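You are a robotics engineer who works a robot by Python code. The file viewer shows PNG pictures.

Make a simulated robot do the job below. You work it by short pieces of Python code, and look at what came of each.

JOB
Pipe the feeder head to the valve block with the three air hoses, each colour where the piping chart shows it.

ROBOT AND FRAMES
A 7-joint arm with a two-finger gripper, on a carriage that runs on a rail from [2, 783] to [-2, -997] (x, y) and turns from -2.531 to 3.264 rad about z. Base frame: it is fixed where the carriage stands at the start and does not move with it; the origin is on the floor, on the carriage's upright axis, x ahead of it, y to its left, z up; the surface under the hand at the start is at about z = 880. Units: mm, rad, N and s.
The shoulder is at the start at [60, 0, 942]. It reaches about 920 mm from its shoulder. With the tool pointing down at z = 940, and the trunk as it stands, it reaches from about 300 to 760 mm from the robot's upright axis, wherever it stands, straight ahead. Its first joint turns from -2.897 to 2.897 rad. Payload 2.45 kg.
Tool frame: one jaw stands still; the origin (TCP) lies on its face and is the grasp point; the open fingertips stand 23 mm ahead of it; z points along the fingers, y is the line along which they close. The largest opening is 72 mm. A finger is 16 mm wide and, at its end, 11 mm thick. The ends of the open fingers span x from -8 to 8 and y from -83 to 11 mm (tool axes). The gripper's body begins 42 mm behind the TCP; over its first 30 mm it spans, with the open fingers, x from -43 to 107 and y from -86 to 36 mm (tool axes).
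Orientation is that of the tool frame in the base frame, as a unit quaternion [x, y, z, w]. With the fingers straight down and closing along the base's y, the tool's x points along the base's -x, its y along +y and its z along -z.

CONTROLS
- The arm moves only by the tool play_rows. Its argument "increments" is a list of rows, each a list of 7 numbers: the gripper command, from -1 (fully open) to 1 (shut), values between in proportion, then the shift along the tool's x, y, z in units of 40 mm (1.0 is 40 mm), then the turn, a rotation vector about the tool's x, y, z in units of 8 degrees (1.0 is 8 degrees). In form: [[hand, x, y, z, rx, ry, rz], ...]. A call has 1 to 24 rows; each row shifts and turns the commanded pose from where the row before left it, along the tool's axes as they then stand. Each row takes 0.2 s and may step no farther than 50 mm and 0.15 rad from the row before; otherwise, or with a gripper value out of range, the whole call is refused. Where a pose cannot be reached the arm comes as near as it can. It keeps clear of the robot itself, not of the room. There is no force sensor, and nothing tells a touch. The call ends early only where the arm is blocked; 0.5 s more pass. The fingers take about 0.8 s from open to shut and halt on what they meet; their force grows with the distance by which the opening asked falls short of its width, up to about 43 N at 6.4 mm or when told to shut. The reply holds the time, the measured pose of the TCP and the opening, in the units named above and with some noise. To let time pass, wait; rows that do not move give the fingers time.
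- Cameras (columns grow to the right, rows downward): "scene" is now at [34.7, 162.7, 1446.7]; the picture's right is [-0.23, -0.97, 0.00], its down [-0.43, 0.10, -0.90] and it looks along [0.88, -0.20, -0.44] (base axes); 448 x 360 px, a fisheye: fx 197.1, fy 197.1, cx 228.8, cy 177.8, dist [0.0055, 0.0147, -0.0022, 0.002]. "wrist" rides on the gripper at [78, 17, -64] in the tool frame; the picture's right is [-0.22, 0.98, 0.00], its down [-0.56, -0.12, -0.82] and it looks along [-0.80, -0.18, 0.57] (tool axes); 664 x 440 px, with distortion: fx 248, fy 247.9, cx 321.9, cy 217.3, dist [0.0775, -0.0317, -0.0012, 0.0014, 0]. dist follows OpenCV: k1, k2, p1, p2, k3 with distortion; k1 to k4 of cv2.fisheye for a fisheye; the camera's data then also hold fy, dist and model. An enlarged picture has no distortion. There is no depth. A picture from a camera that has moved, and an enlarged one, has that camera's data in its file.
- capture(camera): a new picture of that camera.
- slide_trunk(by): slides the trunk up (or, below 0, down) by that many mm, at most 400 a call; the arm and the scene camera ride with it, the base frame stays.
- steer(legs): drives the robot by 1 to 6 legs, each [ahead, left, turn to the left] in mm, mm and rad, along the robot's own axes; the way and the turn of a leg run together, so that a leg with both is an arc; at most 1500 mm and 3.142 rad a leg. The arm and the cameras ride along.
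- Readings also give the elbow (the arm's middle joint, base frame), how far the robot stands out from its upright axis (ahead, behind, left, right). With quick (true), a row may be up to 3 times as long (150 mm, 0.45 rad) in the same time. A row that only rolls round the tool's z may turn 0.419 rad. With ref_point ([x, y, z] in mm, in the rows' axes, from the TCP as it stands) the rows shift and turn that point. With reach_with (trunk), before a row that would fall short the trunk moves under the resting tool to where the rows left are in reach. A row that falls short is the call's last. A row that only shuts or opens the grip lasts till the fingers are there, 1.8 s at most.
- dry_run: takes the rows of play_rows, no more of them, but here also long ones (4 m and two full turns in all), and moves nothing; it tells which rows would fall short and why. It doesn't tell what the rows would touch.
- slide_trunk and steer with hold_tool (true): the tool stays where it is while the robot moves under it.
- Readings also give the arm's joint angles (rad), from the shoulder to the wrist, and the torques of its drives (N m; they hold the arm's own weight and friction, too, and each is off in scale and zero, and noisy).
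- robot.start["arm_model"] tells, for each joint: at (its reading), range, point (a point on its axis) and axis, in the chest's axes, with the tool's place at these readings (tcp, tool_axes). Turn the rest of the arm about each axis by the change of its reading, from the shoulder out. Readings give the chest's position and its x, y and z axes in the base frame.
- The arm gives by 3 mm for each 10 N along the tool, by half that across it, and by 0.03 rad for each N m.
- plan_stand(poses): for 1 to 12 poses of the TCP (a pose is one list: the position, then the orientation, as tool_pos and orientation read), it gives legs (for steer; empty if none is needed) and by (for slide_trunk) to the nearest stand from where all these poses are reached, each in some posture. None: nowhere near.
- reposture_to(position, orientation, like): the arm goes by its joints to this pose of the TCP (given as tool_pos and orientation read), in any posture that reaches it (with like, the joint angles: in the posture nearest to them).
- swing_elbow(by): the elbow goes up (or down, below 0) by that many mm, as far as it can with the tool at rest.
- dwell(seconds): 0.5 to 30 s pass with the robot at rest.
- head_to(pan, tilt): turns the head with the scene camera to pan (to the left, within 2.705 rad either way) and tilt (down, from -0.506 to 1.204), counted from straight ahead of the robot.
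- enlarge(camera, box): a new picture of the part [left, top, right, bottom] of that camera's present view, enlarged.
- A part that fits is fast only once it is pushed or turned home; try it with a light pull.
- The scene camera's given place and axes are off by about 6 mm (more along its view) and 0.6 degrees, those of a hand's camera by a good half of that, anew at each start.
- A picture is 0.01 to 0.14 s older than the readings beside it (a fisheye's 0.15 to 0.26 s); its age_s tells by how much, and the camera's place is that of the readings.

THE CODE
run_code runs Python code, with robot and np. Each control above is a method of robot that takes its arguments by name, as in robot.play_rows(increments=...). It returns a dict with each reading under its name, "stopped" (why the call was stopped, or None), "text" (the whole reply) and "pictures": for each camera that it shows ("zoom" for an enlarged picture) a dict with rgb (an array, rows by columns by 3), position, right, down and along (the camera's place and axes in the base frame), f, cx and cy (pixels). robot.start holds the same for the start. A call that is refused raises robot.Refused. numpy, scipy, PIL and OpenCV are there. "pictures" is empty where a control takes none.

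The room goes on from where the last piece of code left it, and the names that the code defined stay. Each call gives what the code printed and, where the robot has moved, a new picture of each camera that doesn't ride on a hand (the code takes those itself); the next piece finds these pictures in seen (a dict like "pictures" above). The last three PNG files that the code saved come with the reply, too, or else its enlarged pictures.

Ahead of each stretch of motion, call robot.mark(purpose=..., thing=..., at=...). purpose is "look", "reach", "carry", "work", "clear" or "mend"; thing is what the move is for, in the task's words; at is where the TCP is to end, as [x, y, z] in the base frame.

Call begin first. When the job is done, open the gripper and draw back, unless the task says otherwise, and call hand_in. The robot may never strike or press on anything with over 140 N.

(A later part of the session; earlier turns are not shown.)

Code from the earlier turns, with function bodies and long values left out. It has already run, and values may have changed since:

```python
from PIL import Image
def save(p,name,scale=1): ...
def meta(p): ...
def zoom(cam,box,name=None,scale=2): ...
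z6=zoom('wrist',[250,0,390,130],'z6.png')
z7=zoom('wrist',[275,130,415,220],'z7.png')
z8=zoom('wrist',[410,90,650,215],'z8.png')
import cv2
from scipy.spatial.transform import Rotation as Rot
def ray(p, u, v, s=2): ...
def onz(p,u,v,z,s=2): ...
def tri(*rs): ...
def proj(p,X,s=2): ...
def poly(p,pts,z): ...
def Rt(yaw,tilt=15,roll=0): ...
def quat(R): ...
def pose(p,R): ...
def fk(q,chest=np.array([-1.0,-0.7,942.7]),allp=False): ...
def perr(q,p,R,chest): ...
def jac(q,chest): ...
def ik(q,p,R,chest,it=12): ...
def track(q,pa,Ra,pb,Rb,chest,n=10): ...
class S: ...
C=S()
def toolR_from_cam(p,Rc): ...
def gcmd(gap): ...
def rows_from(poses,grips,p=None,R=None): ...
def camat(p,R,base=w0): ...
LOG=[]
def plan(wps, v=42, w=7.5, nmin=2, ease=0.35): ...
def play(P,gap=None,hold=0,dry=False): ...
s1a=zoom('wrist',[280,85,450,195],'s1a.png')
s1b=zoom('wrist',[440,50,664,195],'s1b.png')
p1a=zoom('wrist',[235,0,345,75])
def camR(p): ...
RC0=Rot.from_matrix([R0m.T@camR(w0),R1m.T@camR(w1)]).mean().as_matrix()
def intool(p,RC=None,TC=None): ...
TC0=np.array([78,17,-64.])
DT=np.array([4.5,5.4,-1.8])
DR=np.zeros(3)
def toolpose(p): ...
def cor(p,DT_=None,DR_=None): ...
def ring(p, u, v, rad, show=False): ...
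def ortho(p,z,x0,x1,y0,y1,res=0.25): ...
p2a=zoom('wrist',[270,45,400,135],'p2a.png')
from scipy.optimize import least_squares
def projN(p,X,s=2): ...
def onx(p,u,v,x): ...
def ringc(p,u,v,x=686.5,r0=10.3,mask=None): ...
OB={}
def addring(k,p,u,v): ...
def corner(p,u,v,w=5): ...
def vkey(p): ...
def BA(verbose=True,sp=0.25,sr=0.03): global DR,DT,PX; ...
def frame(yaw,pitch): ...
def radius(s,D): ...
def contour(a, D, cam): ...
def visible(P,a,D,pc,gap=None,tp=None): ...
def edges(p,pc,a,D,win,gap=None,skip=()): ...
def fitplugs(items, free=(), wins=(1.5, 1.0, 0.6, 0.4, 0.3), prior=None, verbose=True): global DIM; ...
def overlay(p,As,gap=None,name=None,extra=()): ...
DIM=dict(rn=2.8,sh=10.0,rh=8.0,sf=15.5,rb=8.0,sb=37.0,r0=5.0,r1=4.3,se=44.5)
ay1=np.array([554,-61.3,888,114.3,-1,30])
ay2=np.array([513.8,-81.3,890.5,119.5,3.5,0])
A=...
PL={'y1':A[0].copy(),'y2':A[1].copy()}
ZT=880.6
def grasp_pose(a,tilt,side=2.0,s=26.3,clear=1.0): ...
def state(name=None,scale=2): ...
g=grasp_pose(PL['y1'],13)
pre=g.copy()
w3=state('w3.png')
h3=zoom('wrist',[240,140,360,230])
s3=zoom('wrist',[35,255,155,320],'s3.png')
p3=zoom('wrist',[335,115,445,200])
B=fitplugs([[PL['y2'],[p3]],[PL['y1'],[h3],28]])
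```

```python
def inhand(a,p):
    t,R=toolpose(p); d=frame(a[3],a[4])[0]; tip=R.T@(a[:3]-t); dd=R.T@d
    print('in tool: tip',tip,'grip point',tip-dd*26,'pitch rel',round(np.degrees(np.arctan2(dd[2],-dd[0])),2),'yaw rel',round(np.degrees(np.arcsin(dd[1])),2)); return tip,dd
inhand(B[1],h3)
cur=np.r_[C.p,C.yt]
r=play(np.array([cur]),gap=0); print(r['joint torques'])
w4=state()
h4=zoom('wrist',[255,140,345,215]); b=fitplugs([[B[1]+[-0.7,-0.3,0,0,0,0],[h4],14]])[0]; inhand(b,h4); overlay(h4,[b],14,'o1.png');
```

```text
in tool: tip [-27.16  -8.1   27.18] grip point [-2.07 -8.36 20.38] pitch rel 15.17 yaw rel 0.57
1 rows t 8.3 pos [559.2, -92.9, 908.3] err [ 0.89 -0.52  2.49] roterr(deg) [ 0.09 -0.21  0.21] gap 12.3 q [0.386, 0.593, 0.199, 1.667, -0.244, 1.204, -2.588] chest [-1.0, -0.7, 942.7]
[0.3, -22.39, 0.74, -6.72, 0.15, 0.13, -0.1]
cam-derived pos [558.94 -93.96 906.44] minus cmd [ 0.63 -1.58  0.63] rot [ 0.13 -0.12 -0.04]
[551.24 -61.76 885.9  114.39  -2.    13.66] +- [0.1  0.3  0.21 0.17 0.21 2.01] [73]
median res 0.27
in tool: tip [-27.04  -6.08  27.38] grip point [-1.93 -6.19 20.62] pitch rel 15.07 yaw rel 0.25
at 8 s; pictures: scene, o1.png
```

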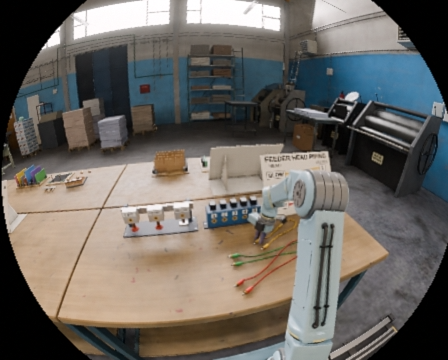

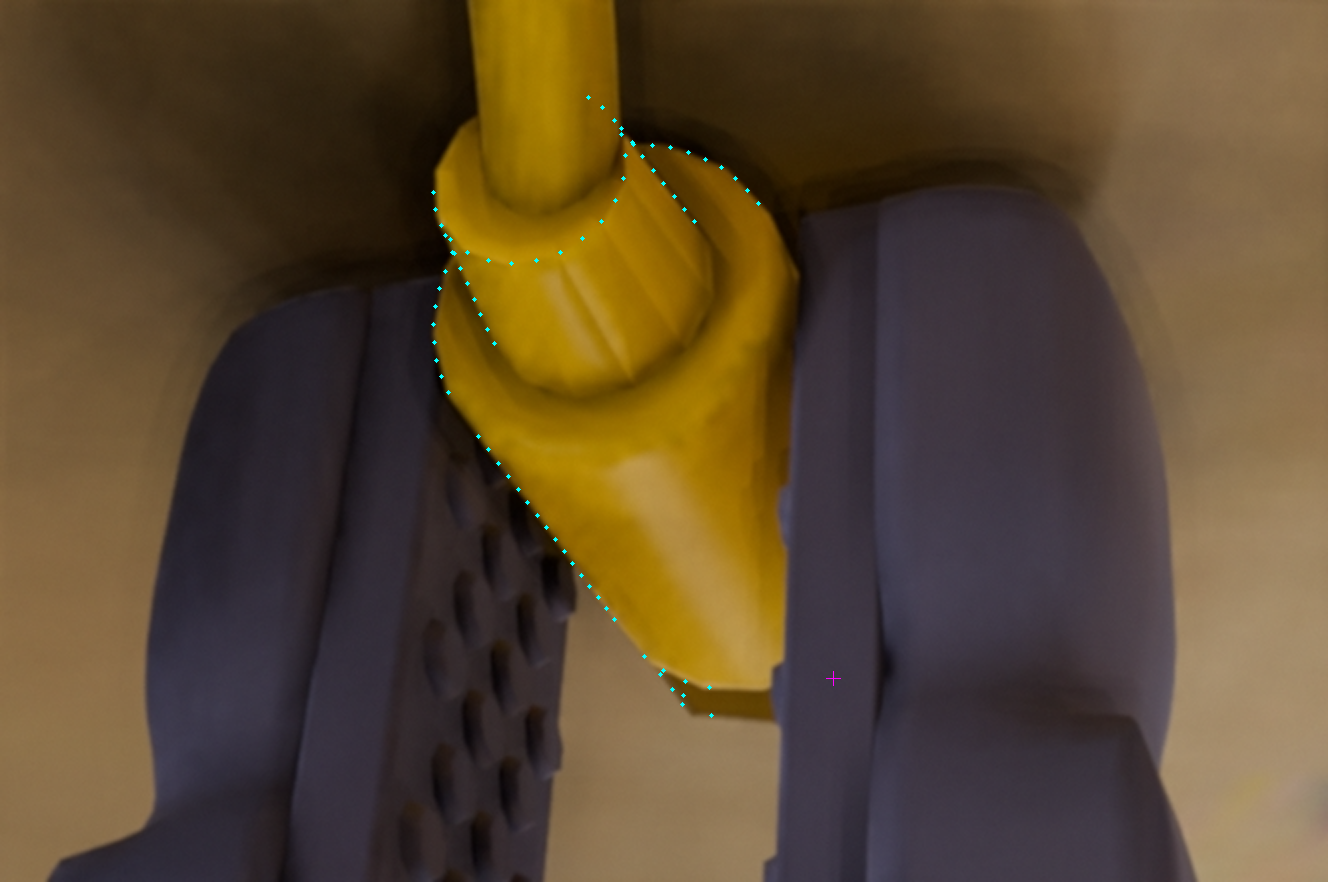

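```python
BOX={'valve':([685,-137,880],[752,99,965]),'coils':([702,-123,960],[736,84,997]),'head':([687,140,880],[800,490,1013]),'chart':([685,-600,880],[800,-175,1200]),'table':([280,-900,0],[1500,1500,880.6])}
def boxpts(lo,hi,n=6): return np.stack(np.meshgrid(*[np.linspace(a,b,n) for a,b in zip(lo,hi)]),-1).reshape(-1,3)
HP=np.vstack([boxpts([-43,-86,-75],[43,36,-42],8),boxpts([55,-8,-100],[110,42,-43]),boxpts([-50,-50,-150],[50,50,-75])])
def clear(P):
    out={}
    for k,(lo,hi) in BOX.items():
        m=1e9
        for x in P:
            Q=x[:3]+HP@Rt(*x[3:]).T; m=min(m,np.linalg.norm(np.maximum(0,np.maximum(lo-Q,Q-hi)),axis=1).min())
        out[k]=round(float(m))
    return out
FY=-0.55; NF=frame(FY,0)[0]
def ins_pose(X,tip,dd,stand):
    tilt=np.degrees(np.arctan2(dd[2],-dd[0])); yaw=FY-np.degrees(np.arcsin(dd[1]))
    return np.r_[X-NF*stand-Rt(yaw,tilt)@tip,yaw,tilt]
tip,dd=inhand(b,h4)
for k in ['V1','V2','V3','V4','V5','BLOW','CARRY']: print(k,PX[k])
e=ins_pose(PX['V1'],tip,dd,12); print(e)
P=plan([[C.p[0],C.p[1]+6,C.p[2]+30,110,13.5],[580,0,958,60,14],[618,70,950,10,15],e],v=36); print(clear(P),clear([np.r_[ins_pose(PX['V1'],tip,dd,-10),0]]),play(P,dry=True))
robot.mark(purpose='carry',thing='yellow hose plug to valve 1',at=[float(x) for x in ins_pose(PX['V1'],tip,dd,-9)[:3]])
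r=play(P)
w5=state('w5.png')
h5=zoom('wrist',[255,140,345,215],'h5.png')
```

```text
in tool: tip [-27.04  -6.08  27.38] grip point [-1.93 -6.19 20.62] pitch rel 15.07 yaw rel 0.25
V1 [686.4   71.79 925.03]
V2 [686.14  26.84 925.1 ]
V3 [685.89 -18.07 925.13]
V4 [685.62 -62.97 925.19]
V5 [ 684.93 -107.77  925.66]
BLOW [687.42 201.81 971.7 ]
CARRY [688.24 312.12 971.49]
[641.27  78.45 944.44  -0.8   15.07]
{'valve': 25, 'coils': 30, 'head': 26, 'chart': 55, 'table': 49} {'valve': 28, 'coils': 8, 'head': 21, 'chart': 167, 'table': 77} ('every row is in reach', 19)
19 rows t 12.5 pos [643.3, 79.0, 946.3] err [2.03 0.55 1.86] roterr(deg) [-0.04  0.12  0.22] gap 12.3 q [-0.408, 0.59, -0.4, 1.585, 0.044, 0.881, -0.298] chest [-0.8, -0.7, 942.8]
cam-derived pos [642.19  76.08 944.82] minus cmd [ 0.92 -2.37  0.38] rot [-0.01  0.1   0.17]
at 12 s; pictures: scene, w5.png, h5.png
```

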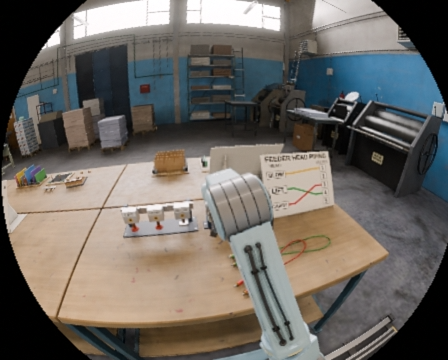

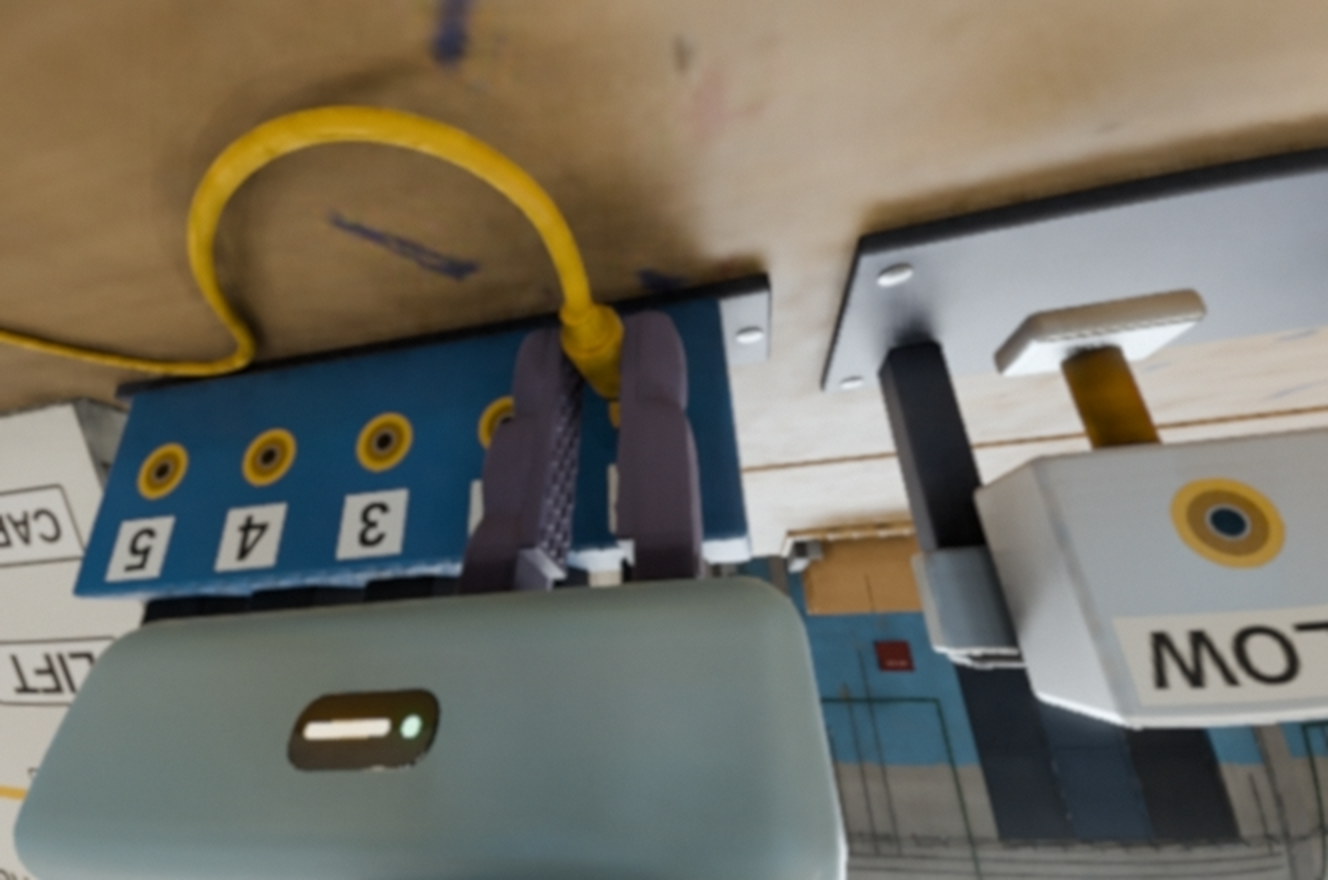

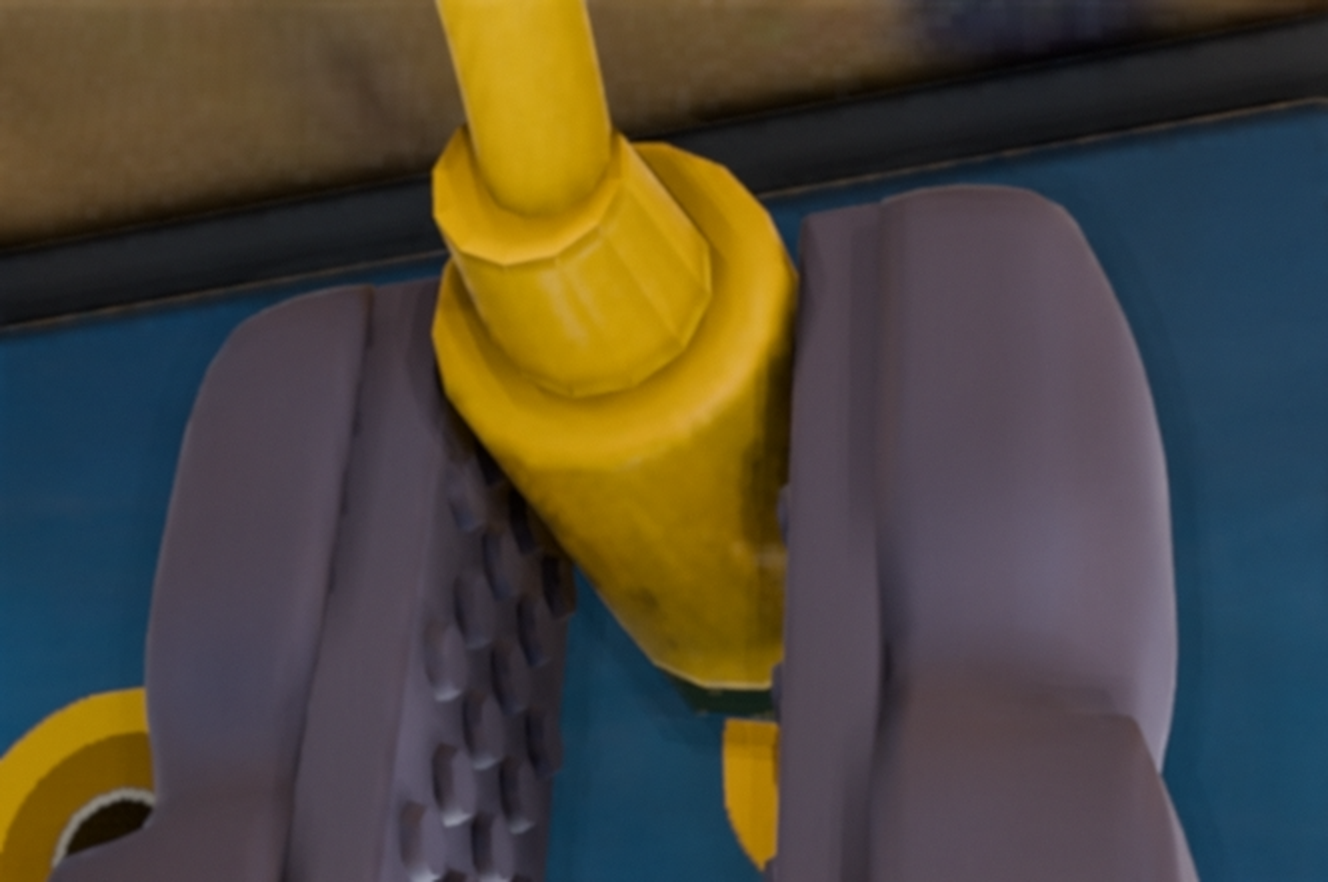

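```python
s5a=zoom('wrist',[45,190,270,300],'s5a.png'); s5b=zoom('wrist',[530,220,664,360],'s5b.png')
def autoring(k,p,add=True):
    X=PX[k]; uv=projN(cor(p),X); q,rad,e,n=ringc(p,*uv,x=X[0],r0=10.0)
    print(k,'offset on face',(onx(cor(p),*q,X[0])-X)[1:],'r',round(rad,2),round(e,3),n)
    if add and n>60 and e<0.1: OB.setdefault(k,[]).append((p,q[0],q[1]))
    return q
for k in ['V3','V2','V1']: autoring(k,s3)
for k in ['V3','V4','V5']: autoring(k,s5a)
autoring('BLOW',s5b)
for k in ['L3a','L3b','L3c','L3d','L4a','L4b']: print(k,projN(cor(s5a),PX[k]))
```

```text
V3 offset on face [ 1.18 -0.92] r 10.08 0.037 90
V2 offset on face [ 1.65 -0.86] r 10.08 0.036 90
V1 offset on face [ 2.17 -0.82] r 10.07 0.026 79
V3 offset on face [-1.53 -0.69] r 10.11 0.013 90
V4 offset on face [-1.6  -0.78] r 10.11 0.02 90
V5 offset on face [-1.01 -1.09] r 10.1 0.024 90
BLOW offset on face [0.36 0.46] r 10.11 0.008 90
L3a [756.22 463.63]
L3b [938.07 441.73]
L3c [917.21 633.66]
L3d [728.86 650.83]
L4a [414.99 503.76]
L4b [581.07 483.61]
at 12 s; pictures: s5a.png, s5b.png
```

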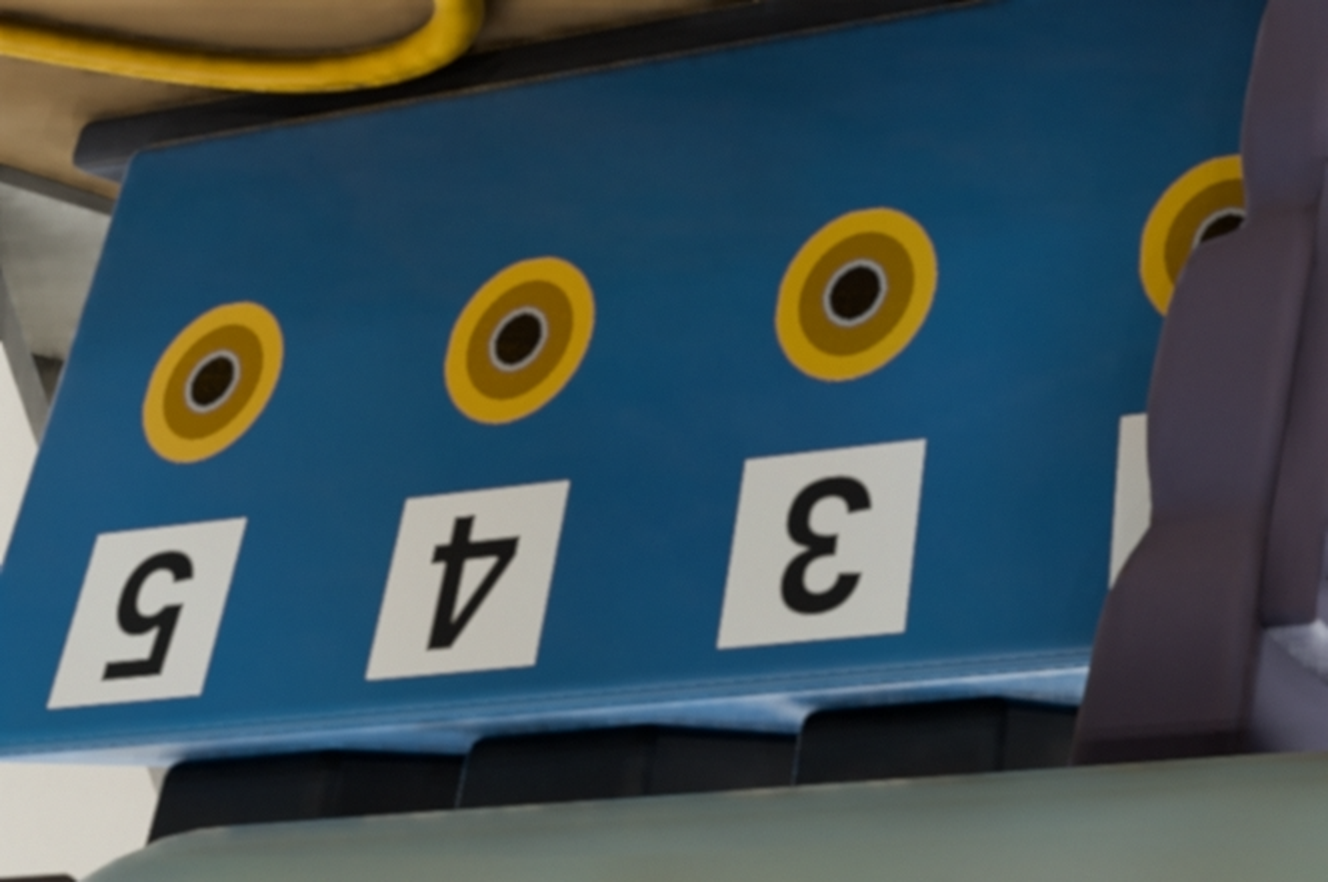

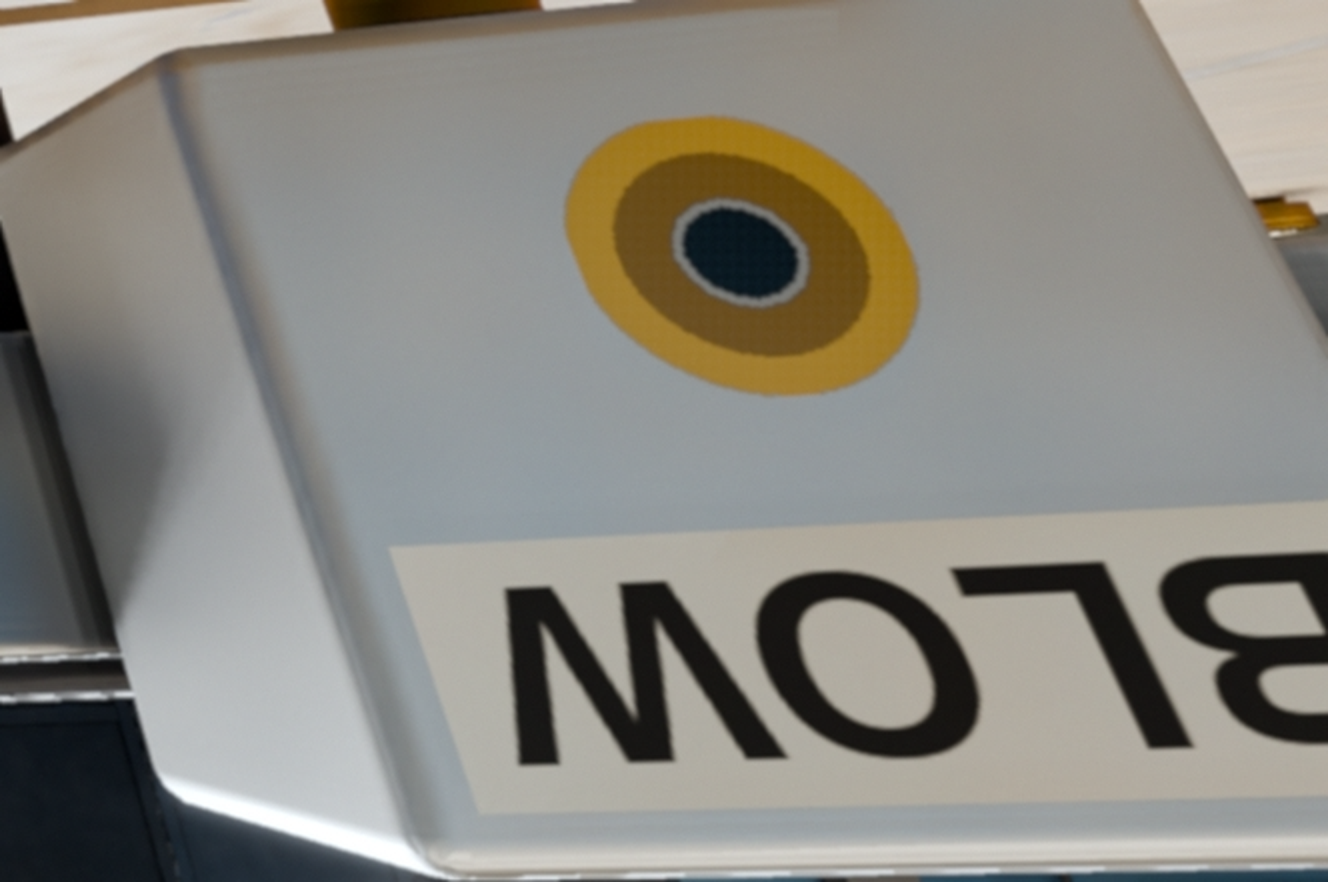

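```python
for k,(u,v) in dict(L3a=(745,459),L3b=(926,438),L3c=(905,631),L3d=(718,648),L4a=(406,498),L4b=(570,480),L2a=(1120,416)).items(): OB[k].append(corner(s5a,u,v))
OB['L5a']=[corner(s5a,98,534),corner(s1a,140,569),corner(z7,159,464)]; OB['L5b']=[corner(s5a,246,517),corner(s1a,245,552),corner(z7,256,451)]; OB['L5d']=[corner(s5a,48,709),corner(s1a,140,650),corner(z7,153,535)]
OB['LBa']=[corner(s5b,390,547),corner(s1b,402,594),corner(z8,200,550)]
VD={}
def BA(verbose=True,sp=0.8,sr=0.12):
    global DT,DR,PX
    keys=[k for k in OB if len(OB[k])>1]; views=sorted({vkey(o[0]) for k in keys for o in OB[k]}); vi={v:i for i,v in enumerate(views)}
    X0=np.array([PX[k] if k in PX else tri(*[ray(cor(p),u,v) for p,u,v in OB[k]])[0] for k in keys])
    pre=[(j,vi[vkey(p)],toolpose(p),np.array([((u+.5)/2-.5-p['cx'])/p['f'],((v+.5)/2-.5-p['cy'])/p['f']]),(0.003 if k[0]=='T' else 0.0005 if k[0]=='L' and k!='LIFT' else 0.0003)) for j,k in enumerate(keys) for p,u,v in OB[k]]
    J=np.array([a[0] for a in pre]);I=np.array([a[1] for a in pre]);T=np.array([a[2][0] for a in pre]);RR=np.array([a[2][1] for a in pre]);M=np.array([a[3] for a in pre]);SG=np.array([a[4] for a in pre])
    nv=len(views); iv=[keys.index('V%d'%i) for i in range(1,6)]
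    def res(a):
        dt,dr=a[:3],a[3:6]/100; dv=a[6:6+6*nv].reshape(nv,6); X=a[6+6*nv:].reshape(-1,3)
        Rv=Rot.from_rotvec(dv[I,3:]/100).as_matrix()@RR; pos=T+dv[I,:3]+Rv@(TC0+dt); Rc=Rv@Rot.from_rotvec(dr).as_matrix()@RC0
        c=np.einsum('ni,nij->nj',X[J]-pos,Rc); e=(c[:,:2]/c[:,2:]-M)/SG[:,None]; V=X[iv]
        return np.r_[e.ravel(),(dv[:,:3]/sp).ravel(),(dv[:,3:]/100/np.radians(sr)).ravel(),(dt-[4.5,5.4,-1.8])/[0.7,0.7,0.7],dr/np.radians(0.4),np.diff(V,2,axis=0).ravel()/0.03,(V[0,2]-V[4,2])/0.1,(np.linalg.norm(V[0]-V[4])-180)/0.3]
    f=least_squares(res,np.r_[DT,DR*100,np.zeros(6*nv),X0.ravel()],loss='soft_l1',f_scale=2)
    DT,DR=f.x[:3],f.x[3:6]/100; sd=np.sqrt(np.diag(np.linalg.inv(f.jac.T@f.jac)))
    PX.update(zip(keys,f.x[6+6*nv:].reshape(-1,3))); dv=f.x[6:6+6*nv].reshape(nv,6); VD.update(zip(views,dv))
    print('DT',DT,'+-',sd[:3],'DR deg',np.degrees(DR),'+-',np.degrees(sd[3:6]/100),'rms',np.sqrt(np.mean(f.fun[:2*len(J)]**2)).round(2))
    if verbose:
        for v,d in zip(views,dv): print(np.array(v[:3]),d[:3],np.degrees(d[3:]/100))
        for j,k in enumerate(keys): print(k,PX[k],np.abs(f.fun[:2*len(J)].reshape(-1,2)[J==j]).max().round(1))
def toolpose0(p):
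    R=Rot.from_matrix(camR(p)@RC0.T).as_matrix(); return p['position']-R@TC0,R
def truepose(p):
    t,R=toolpose0(p); d=VD.get(vkey(p))
    return (t,R) if d is None else (t+d[:3],Rot.from_rotvec(d[3:]/100).as_matrix()@R)
def cort(p):
    t,R=truepose(p); c=dict(p); c['position']=t+R@(TC0+DT); c['right'],c['down'],c['along']=(R@Rot.from_rotvec(DR).as_matrix()@RC0).T; return c
BA()
def hand2a(tip,dd,roll,p):
    t,R=toolpose(p); d=R@dd; return np.r_[t+R@tip,np.degrees(np.arctan2(d[1],d[0])),np.degrees(np.arcsin(d[2])),roll]
b5=fitplugs([[hand2a(tip,dd,b[5],h5),[h5],14]],wins=(1,0.6,0.4,0.3))[0]; tip,dd=inhand(b5,h5)
t,R=truepose(h5); print('true tool',t,t-C.p,'tip',t+R@tip,'V1 - tip',PX['V1']-(t+R@tip),'dir',R@dd*57.3)
im=overlay(h5,[b5],14); an=np.linspace(0,6.283,60)
for k in ('V1','V2'):
    for u,v in projN(cort(h5),PX[k]+10.03*np.stack([0*an,np.cos(an),np.sin(an)],1)): cv2.circle(im,(int(u),int(v)),2,(255,0,0),-1)
Image.fromarray(im).save('o1.png')
```

```text
DT [ 4.67  6.01 -1.83] +- [0.48 0.58 0.69] DR deg [ 0.17  0.02 -0.21] +- [0.08 0.09 0.19] rms 0.19
[ 323.1   24.2 1315.5] [ 0.05 -0.12 -0.15] [-0.01  0.02 -0.01]
[ 374.3  -23.3 1208.2] [-0.38 -0.14  0.37] [ 0.01 -0.02  0.01]
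[550.5  94.1 986.5] [ 0.44  0.77 -0.15] [-0.03  0.02 -0.09]
[ 580.4 -183.   950.5] [ 0.28 -0.1   0.26] [-0.02 -0.01 -0.01]
[ 590.7 -197.2 1009.4] [-0.4  -0.34 -0.33] [0.03 0.02 0.09]
V1 [685.39  72.17 924.95] 0.3
V2 [685.34  27.22 924.95] 0.3
V5 [ 685.22 -107.65  924.95] 0.2
CARRY [685.84 311.73 971.68] 0.0
BLOW [685.44 201.82 971.95] 0.2
V3 [685.3  -17.74 924.95] 0.4
V4 [685.26 -62.69 924.95] 0.2
L3a [685.18 -28.72 942.98] 0.2
L3b [685.2   -6.56 942.96] 0.4
L3c [685.22  -6.52 963.09] 0.3
L3d [685.21 -28.67 963.07] 0.6
L4b [685.2  -51.48 942.94] 0.3
L4a [685.17 -73.63 942.95] 0.6
L2a [685.23  16.24 942.97] 0.4
L2b [685.19  38.41 942.99] 0.4
L1a [685.29  61.14 942.93] 0.1
Tspot [515.35 -37.06 879.88] 0.4
TblueB [661.86  27.42 879.82] 0.7
Tspot2 [567.94  82.92 880.96] 0.2
L5a [ 685.21 -118.68  942.9 ] 0.4
L5b [685.11 -96.35 942.96] 0.3
L5d [ 685.33 -118.78  963.05] 0.4
LBa [685.39 173.98 990.46] 0.3
[675.21  70.19 925.25   0.15  -0.26  -1.77] +- [0.29 0.2  0.27 0.18 0.21 2.24] [73]
median res 0.28
in tool: tip [-26.91  -5.52  27.46] grip point [-1.83 -5.88 20.63] pitch rel 15.23 yaw rel 0.78
true tool [642.63  76.85 944.67] [ 1.36 -1.6   0.24] tip [675.64  70.9  925.09] V1 - tip [ 9.75  1.28 -0.15] dir [57.3   0.06 -0.28]
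at 12 s; pictures: o1.png
```

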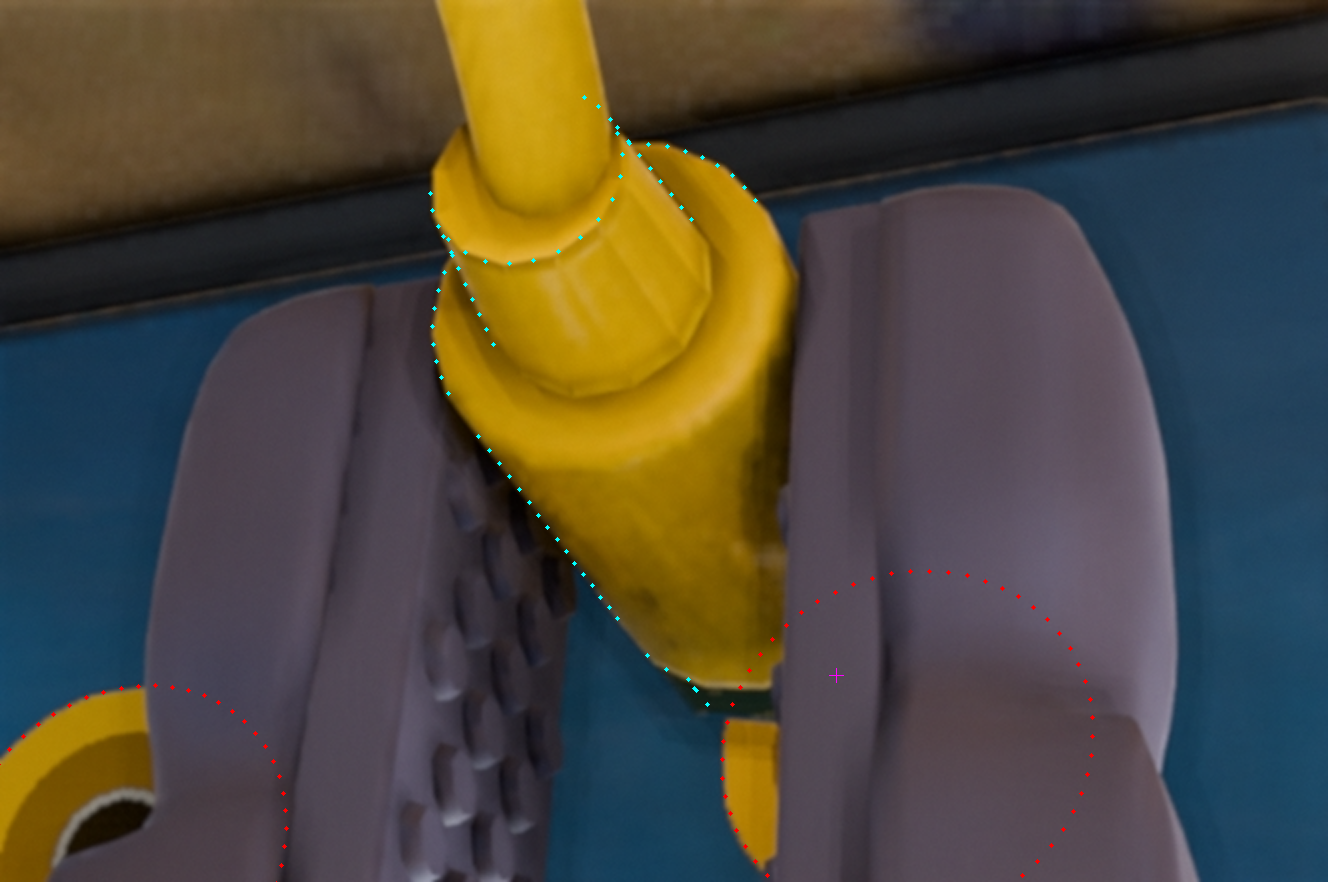

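```python
FY=-0.05; NF=frame(FY,0)[0]
def locate(pics,keys,corners=(),verbose=True):
    # refine the pose of the present view from rings and label corners of known place
    obs=[]
    for p in pics:
        h,w=p['rgb'].shape[:2]
        for k in keys:
            X=PX[k]; an=np.linspace(0,6.283,16); e_=projN(cor(p),X+12.5*np.stack([0*an,np.cos(an),np.sin(an)],1),1)
            if e_.min()<1 or e_[:,0].max()>w-2 or e_[:,1].max()>h-2: continue
            q,rad,e,n=ringc(p,*projN(cor(p),X),x=X[0],r0=10.0)
            if verbose: print(' ',k,'r',round(rad,2),round(e,3),n)
            if n>55 and e<0.1 and abs(rad-10)<0.4: obs.append((k,p,q,0.0003))
    def solve(obs):
        p0=pics[0]; key=vkey(p0)
        def res(x):
            VD[key]=x; return np.concatenate([(projN(cort(p),PX[k])-q)/2/p['f']/sg for k,p,q,sg in obs]+[x[:3]/1.0,x[3:]/100/np.radians(0.1)])
        f=least_squares(res,np.zeros(6),loss='soft_l1',f_scale=1.5); VD[key]=f.x; return f
    f=solve(obs)
    for p in pics:
        h,w=p['rgb'].shape[:2]
        for k in corners:
            uv=projN(cort(p),PX[k])
            if uv.min()<16 or uv[0]>2*w-16 or uv[1]>2*h-16: continue
            q=np.array(corner(p,*uv)[1:])
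            if 1e-3<np.linalg.norm(q-uv)<6: obs.append((k,p,q,0.0006))
    f=solve(obs); sd=np.sqrt(np.diag(np.linalg.inv(f.jac.T@f.jac)))
    print('located with',[o[0] for o in obs],'corr',f.x[:3],'+-',sd[:3],'max res',np.abs(f.fun[:-6]).max().round(1)); return obs
def report(k,h,gap=14,name='o1.png',refit=True):
    global tip,dd,roll
    bb=hand2a(tip,dd,roll,h)
    if refit:
        t0,R0=toolpose(h)
        pr=lambda a:np.array([(R0.T@frame(a[3],a[4])[0])[1]/np.radians(0.25)])
        bb=fitplugs([[bb,[h],gap]],wins=(1.2,0.8,0.5,0.4,0.3),prior=pr)[0]; tip,dd=inhand(bb,h); roll=bb[5]
    t,R=truepose(h); off=PX[k]-(t+R@tip); print('true tool - cmd',t-C.p,'|',k,'- tip',off,'| dir deg',(R@dd*57.3)[1:])
    im=overlay(h,[bb],gap); an=np.linspace(0,6.283,60)
    for u,v in projN(cort(h),PX[k]+10.03*np.stack([0*an,np.cos(an),np.sin(an)],1)): cv2.circle(im,(int(u),int(v)),2,(255,0,0),-1)
    Image.fromarray(im).save(name); return off
roll=b5[5]
robot.mark(purpose='work',thing='push yellow plug into valve 1',at=[661.0,80.0,944.3])
cur=np.r_[C.p,C.yt]
r=play(np.array([cur+[3,1.2,-0.1,0,0,0],cur+[6.5,1.5,-0.15,0,0,0],cur+[8,1.5,-0.15,0,0,0]])); print(r['joint torques'])
w6=state(); h6=zoom('wrist',[255,140,345,215]); s6=zoom('wrist',[30,190,270,305],'s6.png')
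LV=[k for k in PX if k[0]=='L' and k[1].isdigit()]
locate([s6],['V3','V4','V5'],[k for k in LV if k[1] in '345']); off=report('V1',h6)
```

```text
3 rows t 13.4 pos [651.0, 78.9, 946.2] err [ 1.73 -1.05  1.91] roterr(deg) [-0.05  0.01  0.33] gap 12.3 q [-0.403, 0.609, -0.396, 1.548, 0.04, 0.901, -0.3] chest [-1.0, -0.7, 942.8]
[-0.61, -23.99, -2.53, -7.35, -0.12, -0.3, 0.01]
cam-derived pos [652.2   79.51 944.99] minus cmd [ 2.93 -0.44  0.7 ] rot [-0.07 -0.06  0.15]
  V3 r 9.95 0.008 90
  V4 r 9.97 0.008 90
  V5 r 10.01 0.011 90
located with ['V3', 'V4', 'V5', 'L3a', 'L3b', 'L3c', 'L3d', 'L4b', 'L4a', 'L5a', 'L5b', 'L5d'] corr [-1.11 -0.29 -0.35] +- [0.27 0.15 0.13] max res 0.6
[685.6   73.26 925.13  -0.16  -0.3  -21.46] +- [0.31 0.22 0.31 0.19 0.23 3.23] [74]
median res 0.33
in tool: tip [-27.13  -5.84  27.91] grip point [-2.07 -6.07 21.  ] pitch rel 15.42 yaw rel 0.49
true tool - cmd [ 1.82 -0.73  0.35] | V1 - tip [ 0.91 -0.82  0.19] | dir deg [-0.14 -0.34]
at 13 s; pictures: scene, s6.png, o1.png
```

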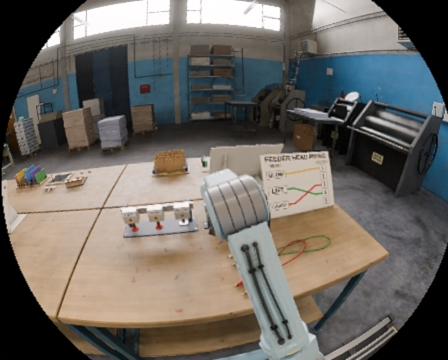

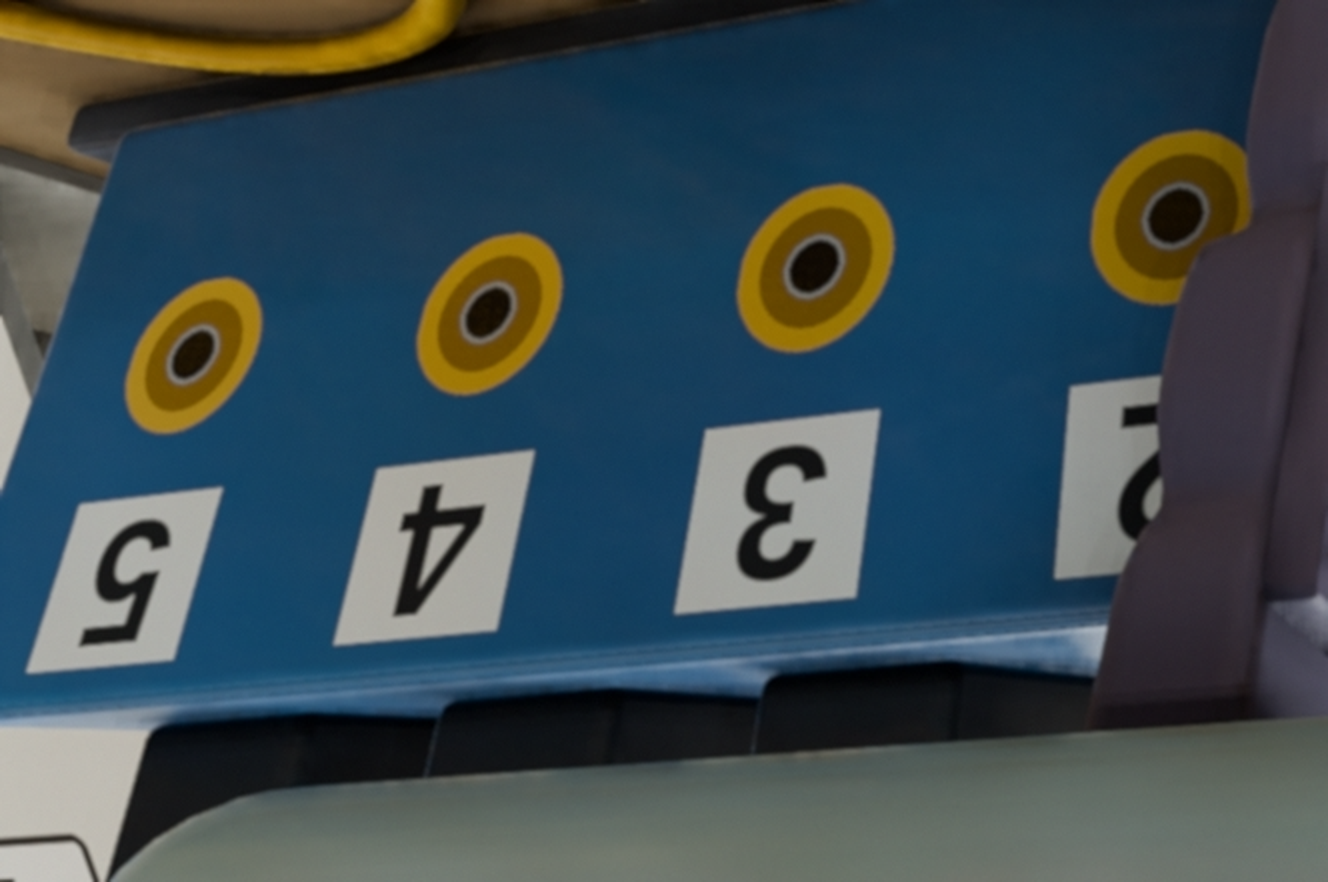

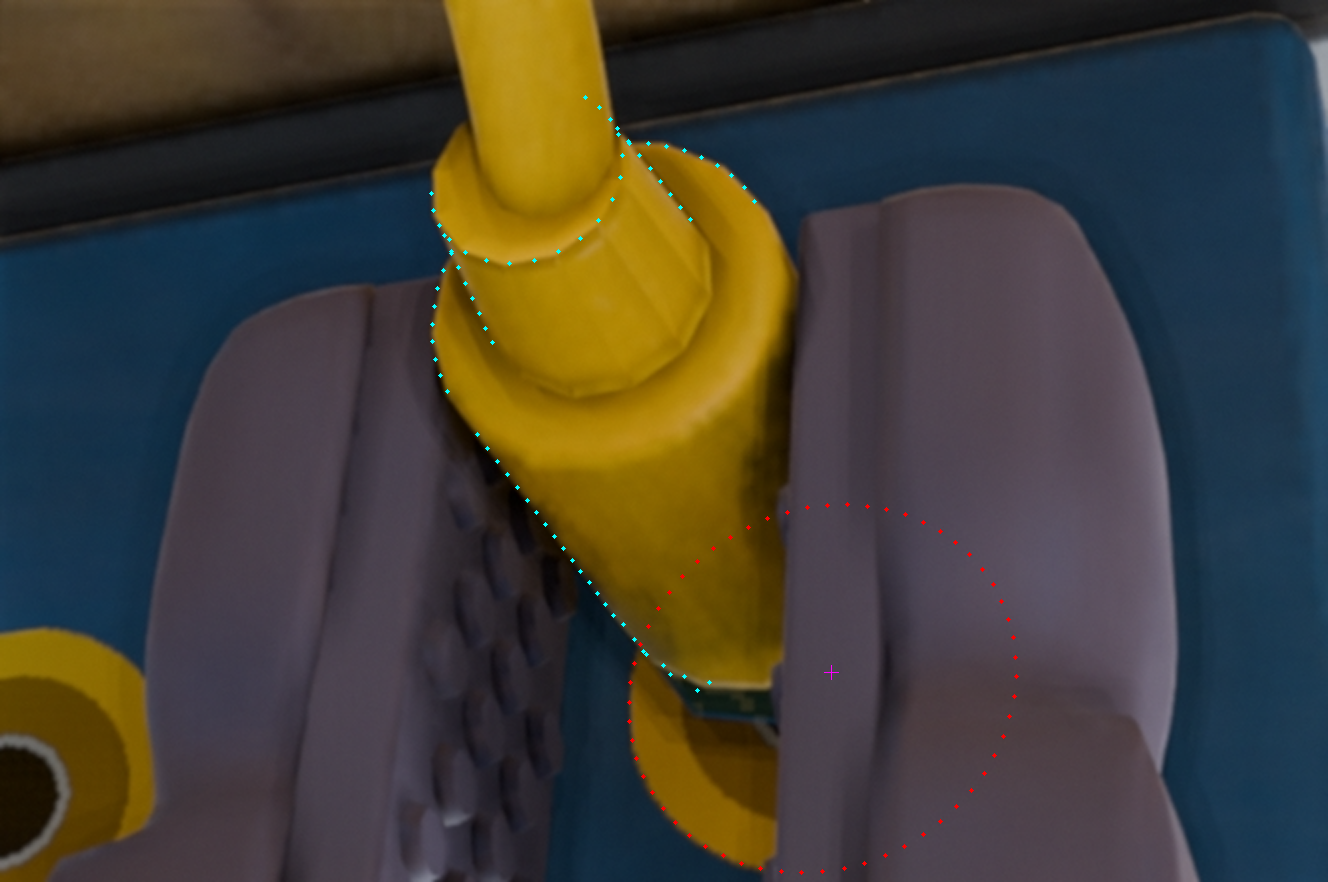

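```python
cur=np.r_[C.p,C.yt]
r=play(np.array([cur+[dx,-0.7,-0.05,0,0,0] for dx in (1.5,4.5,7.5,10,12)]),hold=1); print(r['joint torques'])
w7=state('w7.png'); h7=zoom('wrist',[255,140,345,215]); s7=zoom('wrist',[20,180,260,305])
locate([s7],['V2','V3','V4','V5'],[k for k in LV if k[1] in '345']); off=report('V1',h7)
```

```text
6 rows t 14.7 pos [658.7, 77.1, 945.2] err [-2.57 -2.15  0.96] roterr(deg) [-0.01  0.36 -0.01] gap 12.3 q [-0.391, 0.632, -0.393, 1.506, 0.031, 0.935, -0.307] chest [-1.6, -0.4, 941.6]
[0.23, -24.01, -2.43, -11.25, -0.02, -1.74, -0.16]
cam-derived pos [658.02  79.55 944.75] minus cmd [-3.24  0.3   0.52] rot [-0.16  0.48 -0.1 ]
  V2 r 10.07 0.014 90
  V3 r 10.09 0.008 90
  V4 r 10.11 0.031 90
  V5 r 10.14 0.021 90
located with ['V2', 'V3', 'V4', 'V5', 'L3a', 'L3b', 'L3c', 'L3d', 'L4b', 'L4a', 'L5a', 'L5b', 'L5d'] corr [ 0.26 -1.45 -0.42] +- [0.19 0.1  0.11] max res 0.4
[690.92  73.26 924.76  -0.46  -0.98 -18.89] +- [0.29 0.2  0.26 0.18 0.2  2.38] [73]
median res 0.32
in tool: tip [-26.89  -5.72  27.67] grip point [-1.84 -5.92 20.7 ] pitch rel 15.57 yaw rel 0.44
true tool - cmd [-2.98 -1.15  0.1 ] | V1 - tip [-5.79  0.28  0.63] | dir deg [-0.38 -1.  ]
at 15 s; pictures: scene, w7.png, o1.png
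```

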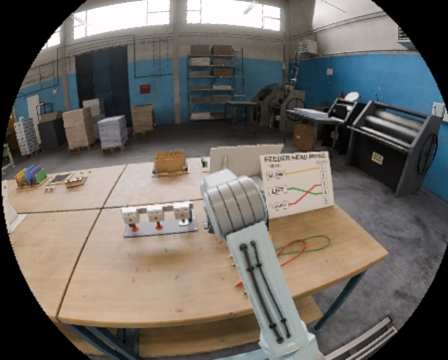

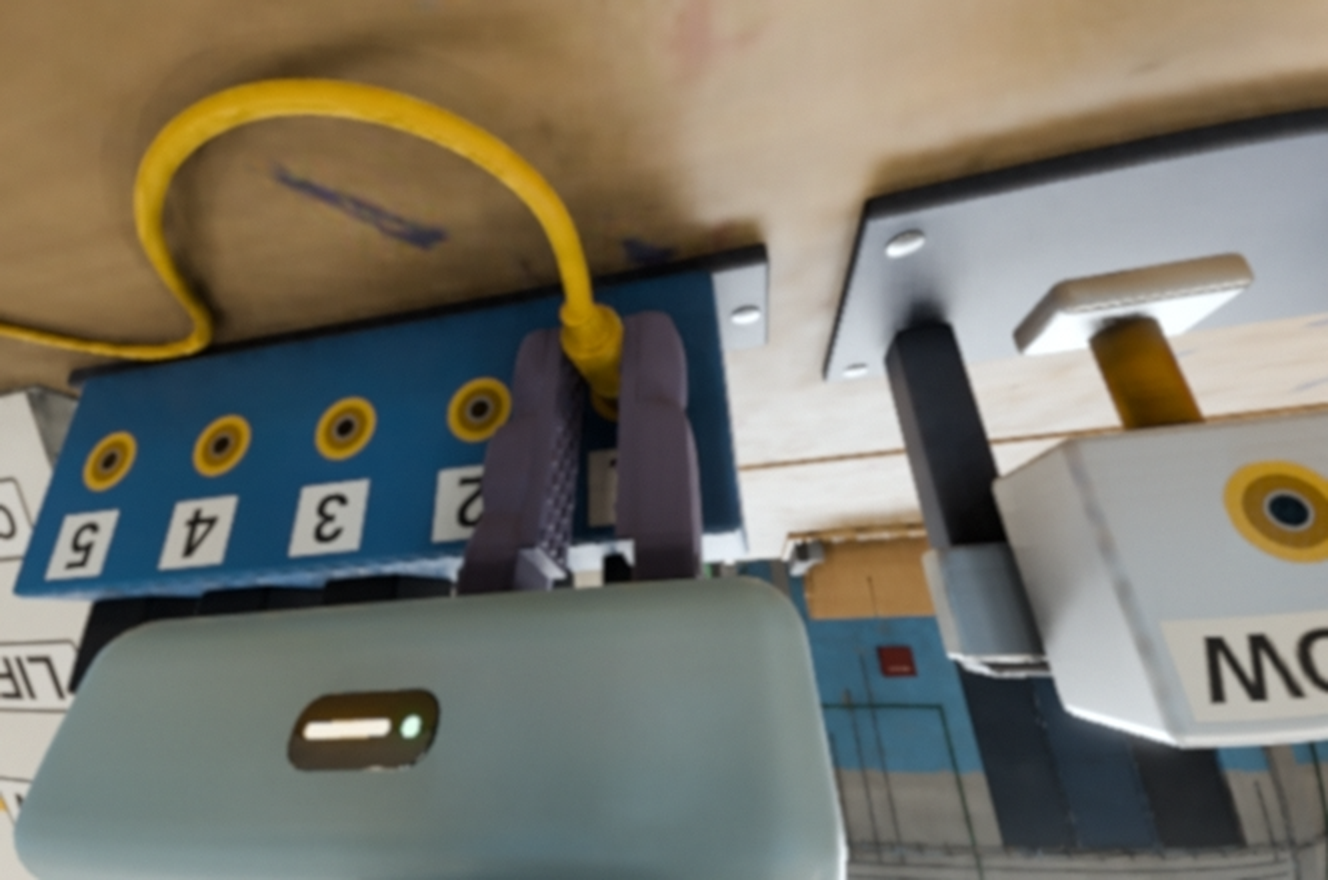

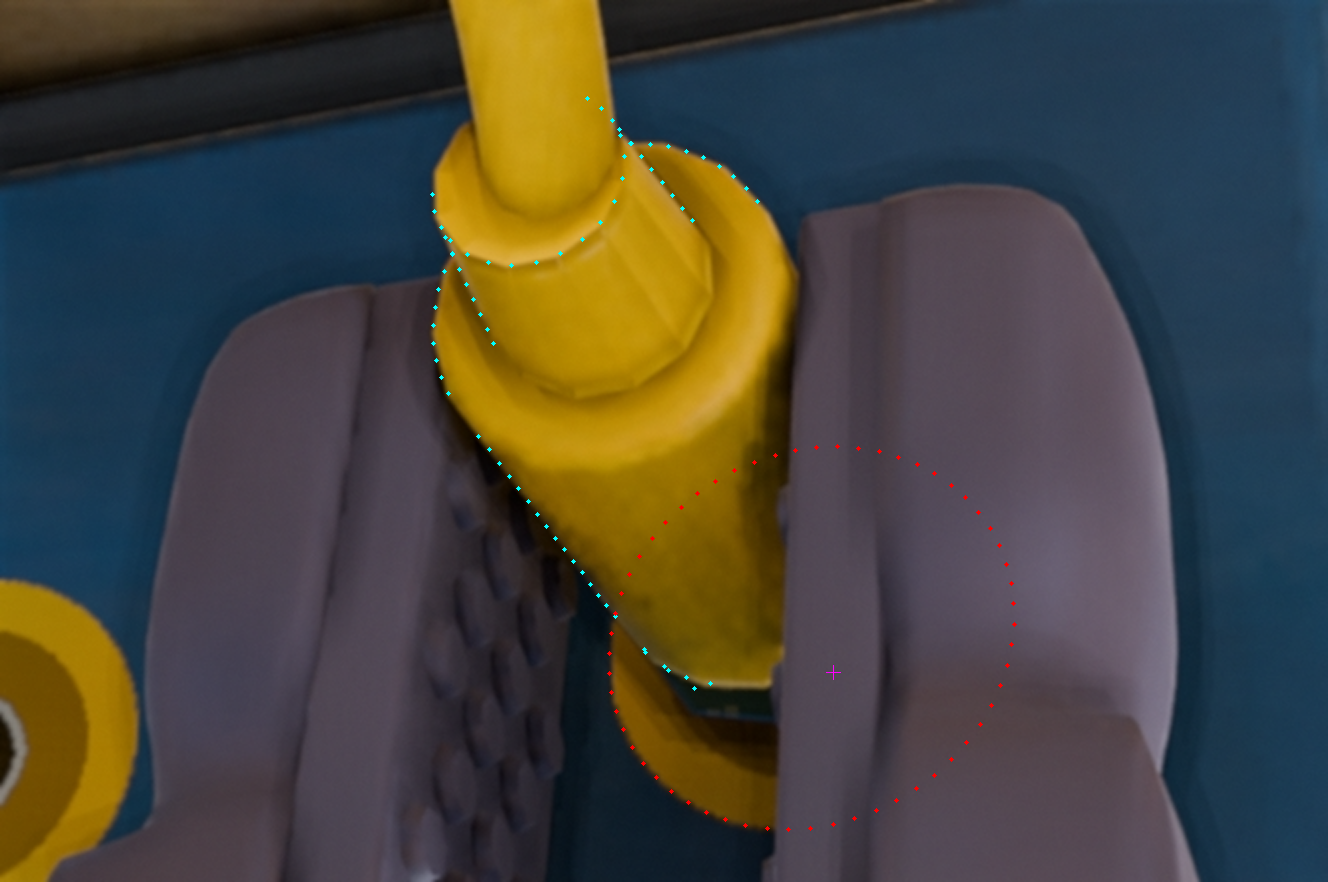

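```python
def force(r,r0):
    q=np.array(r['joint angles']); J=jac(q,np.array(r['chest position'])); Jp=J[:3].T/1000
    return np.linalg.lstsq(Jp,np.array(r['joint torques'])-np.array(r0['joint torques']),rcond=None)[0]
rfree=LOG[-2][2]; print('force before',force(r,rfree))
cur=np.r_[C.p,C.yt]
r=play(np.array([cur+[dx,0.1,0.3,0,0,0] for dx in (2,4,6)]),hold=1); print(r['joint torques'],'force',force(r,rfree))
w7=state(); h7=zoom('wrist',[255,140,345,215]); s7=zoom('wrist',[20,180,260,305])
locate([s7],['V2','V3','V4','V5'],[k for k in LV if k[1] in '345'],verbose=False); off=report('V1',h7)
```

```text
force before [12.28  0.86  0.09]
4 rows t 15.6 pos [662.2, 78.5, 945.8] err [-5.07 -0.85  1.26] roterr(deg) [0.11 0.93 0.  ] gap 12.3 q [-0.382, 0.646, -0.389, 1.482, 0.026, 0.958, -0.314] chest [-1.8, -0.3, 941.6]
[0.24, -26.57, -3.35, -13.02, 0.09, -2.68, -0.12] force [14.39  0.62  4.32]
cam-derived pos [662.55  79.18 944.42] minus cmd [-4.72 -0.18 -0.12] rot [0.03 0.91 0.02]
located with ['V2', 'V3', 'V4', 'V5', 'L3a', 'L3b', 'L3c', 'L3d', 'L4b', 'L4a', 'L5a', 'L5b'] corr [ 0.3  -1.12  0.05] +- [0.18 0.1  0.1 ] max res 0.5
[695.32  73.01 924.19  -0.38  -1.36 -18.78] +- [0.28 0.19 0.26 0.18 0.2  2.47] [74]
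median res 0.31
in tool: tip [-26.9   -5.73  27.65] grip point [-1.85 -5.91 20.7 ] pitch rel 15.52 yaw rel 0.4
true tool - cmd [-4.42 -1.3  -0.06] | V1 - tip [-10.23   0.31   0.69] | dir deg [-0.41 -1.33]
at 16 s; pictures: scene, o1.png
```

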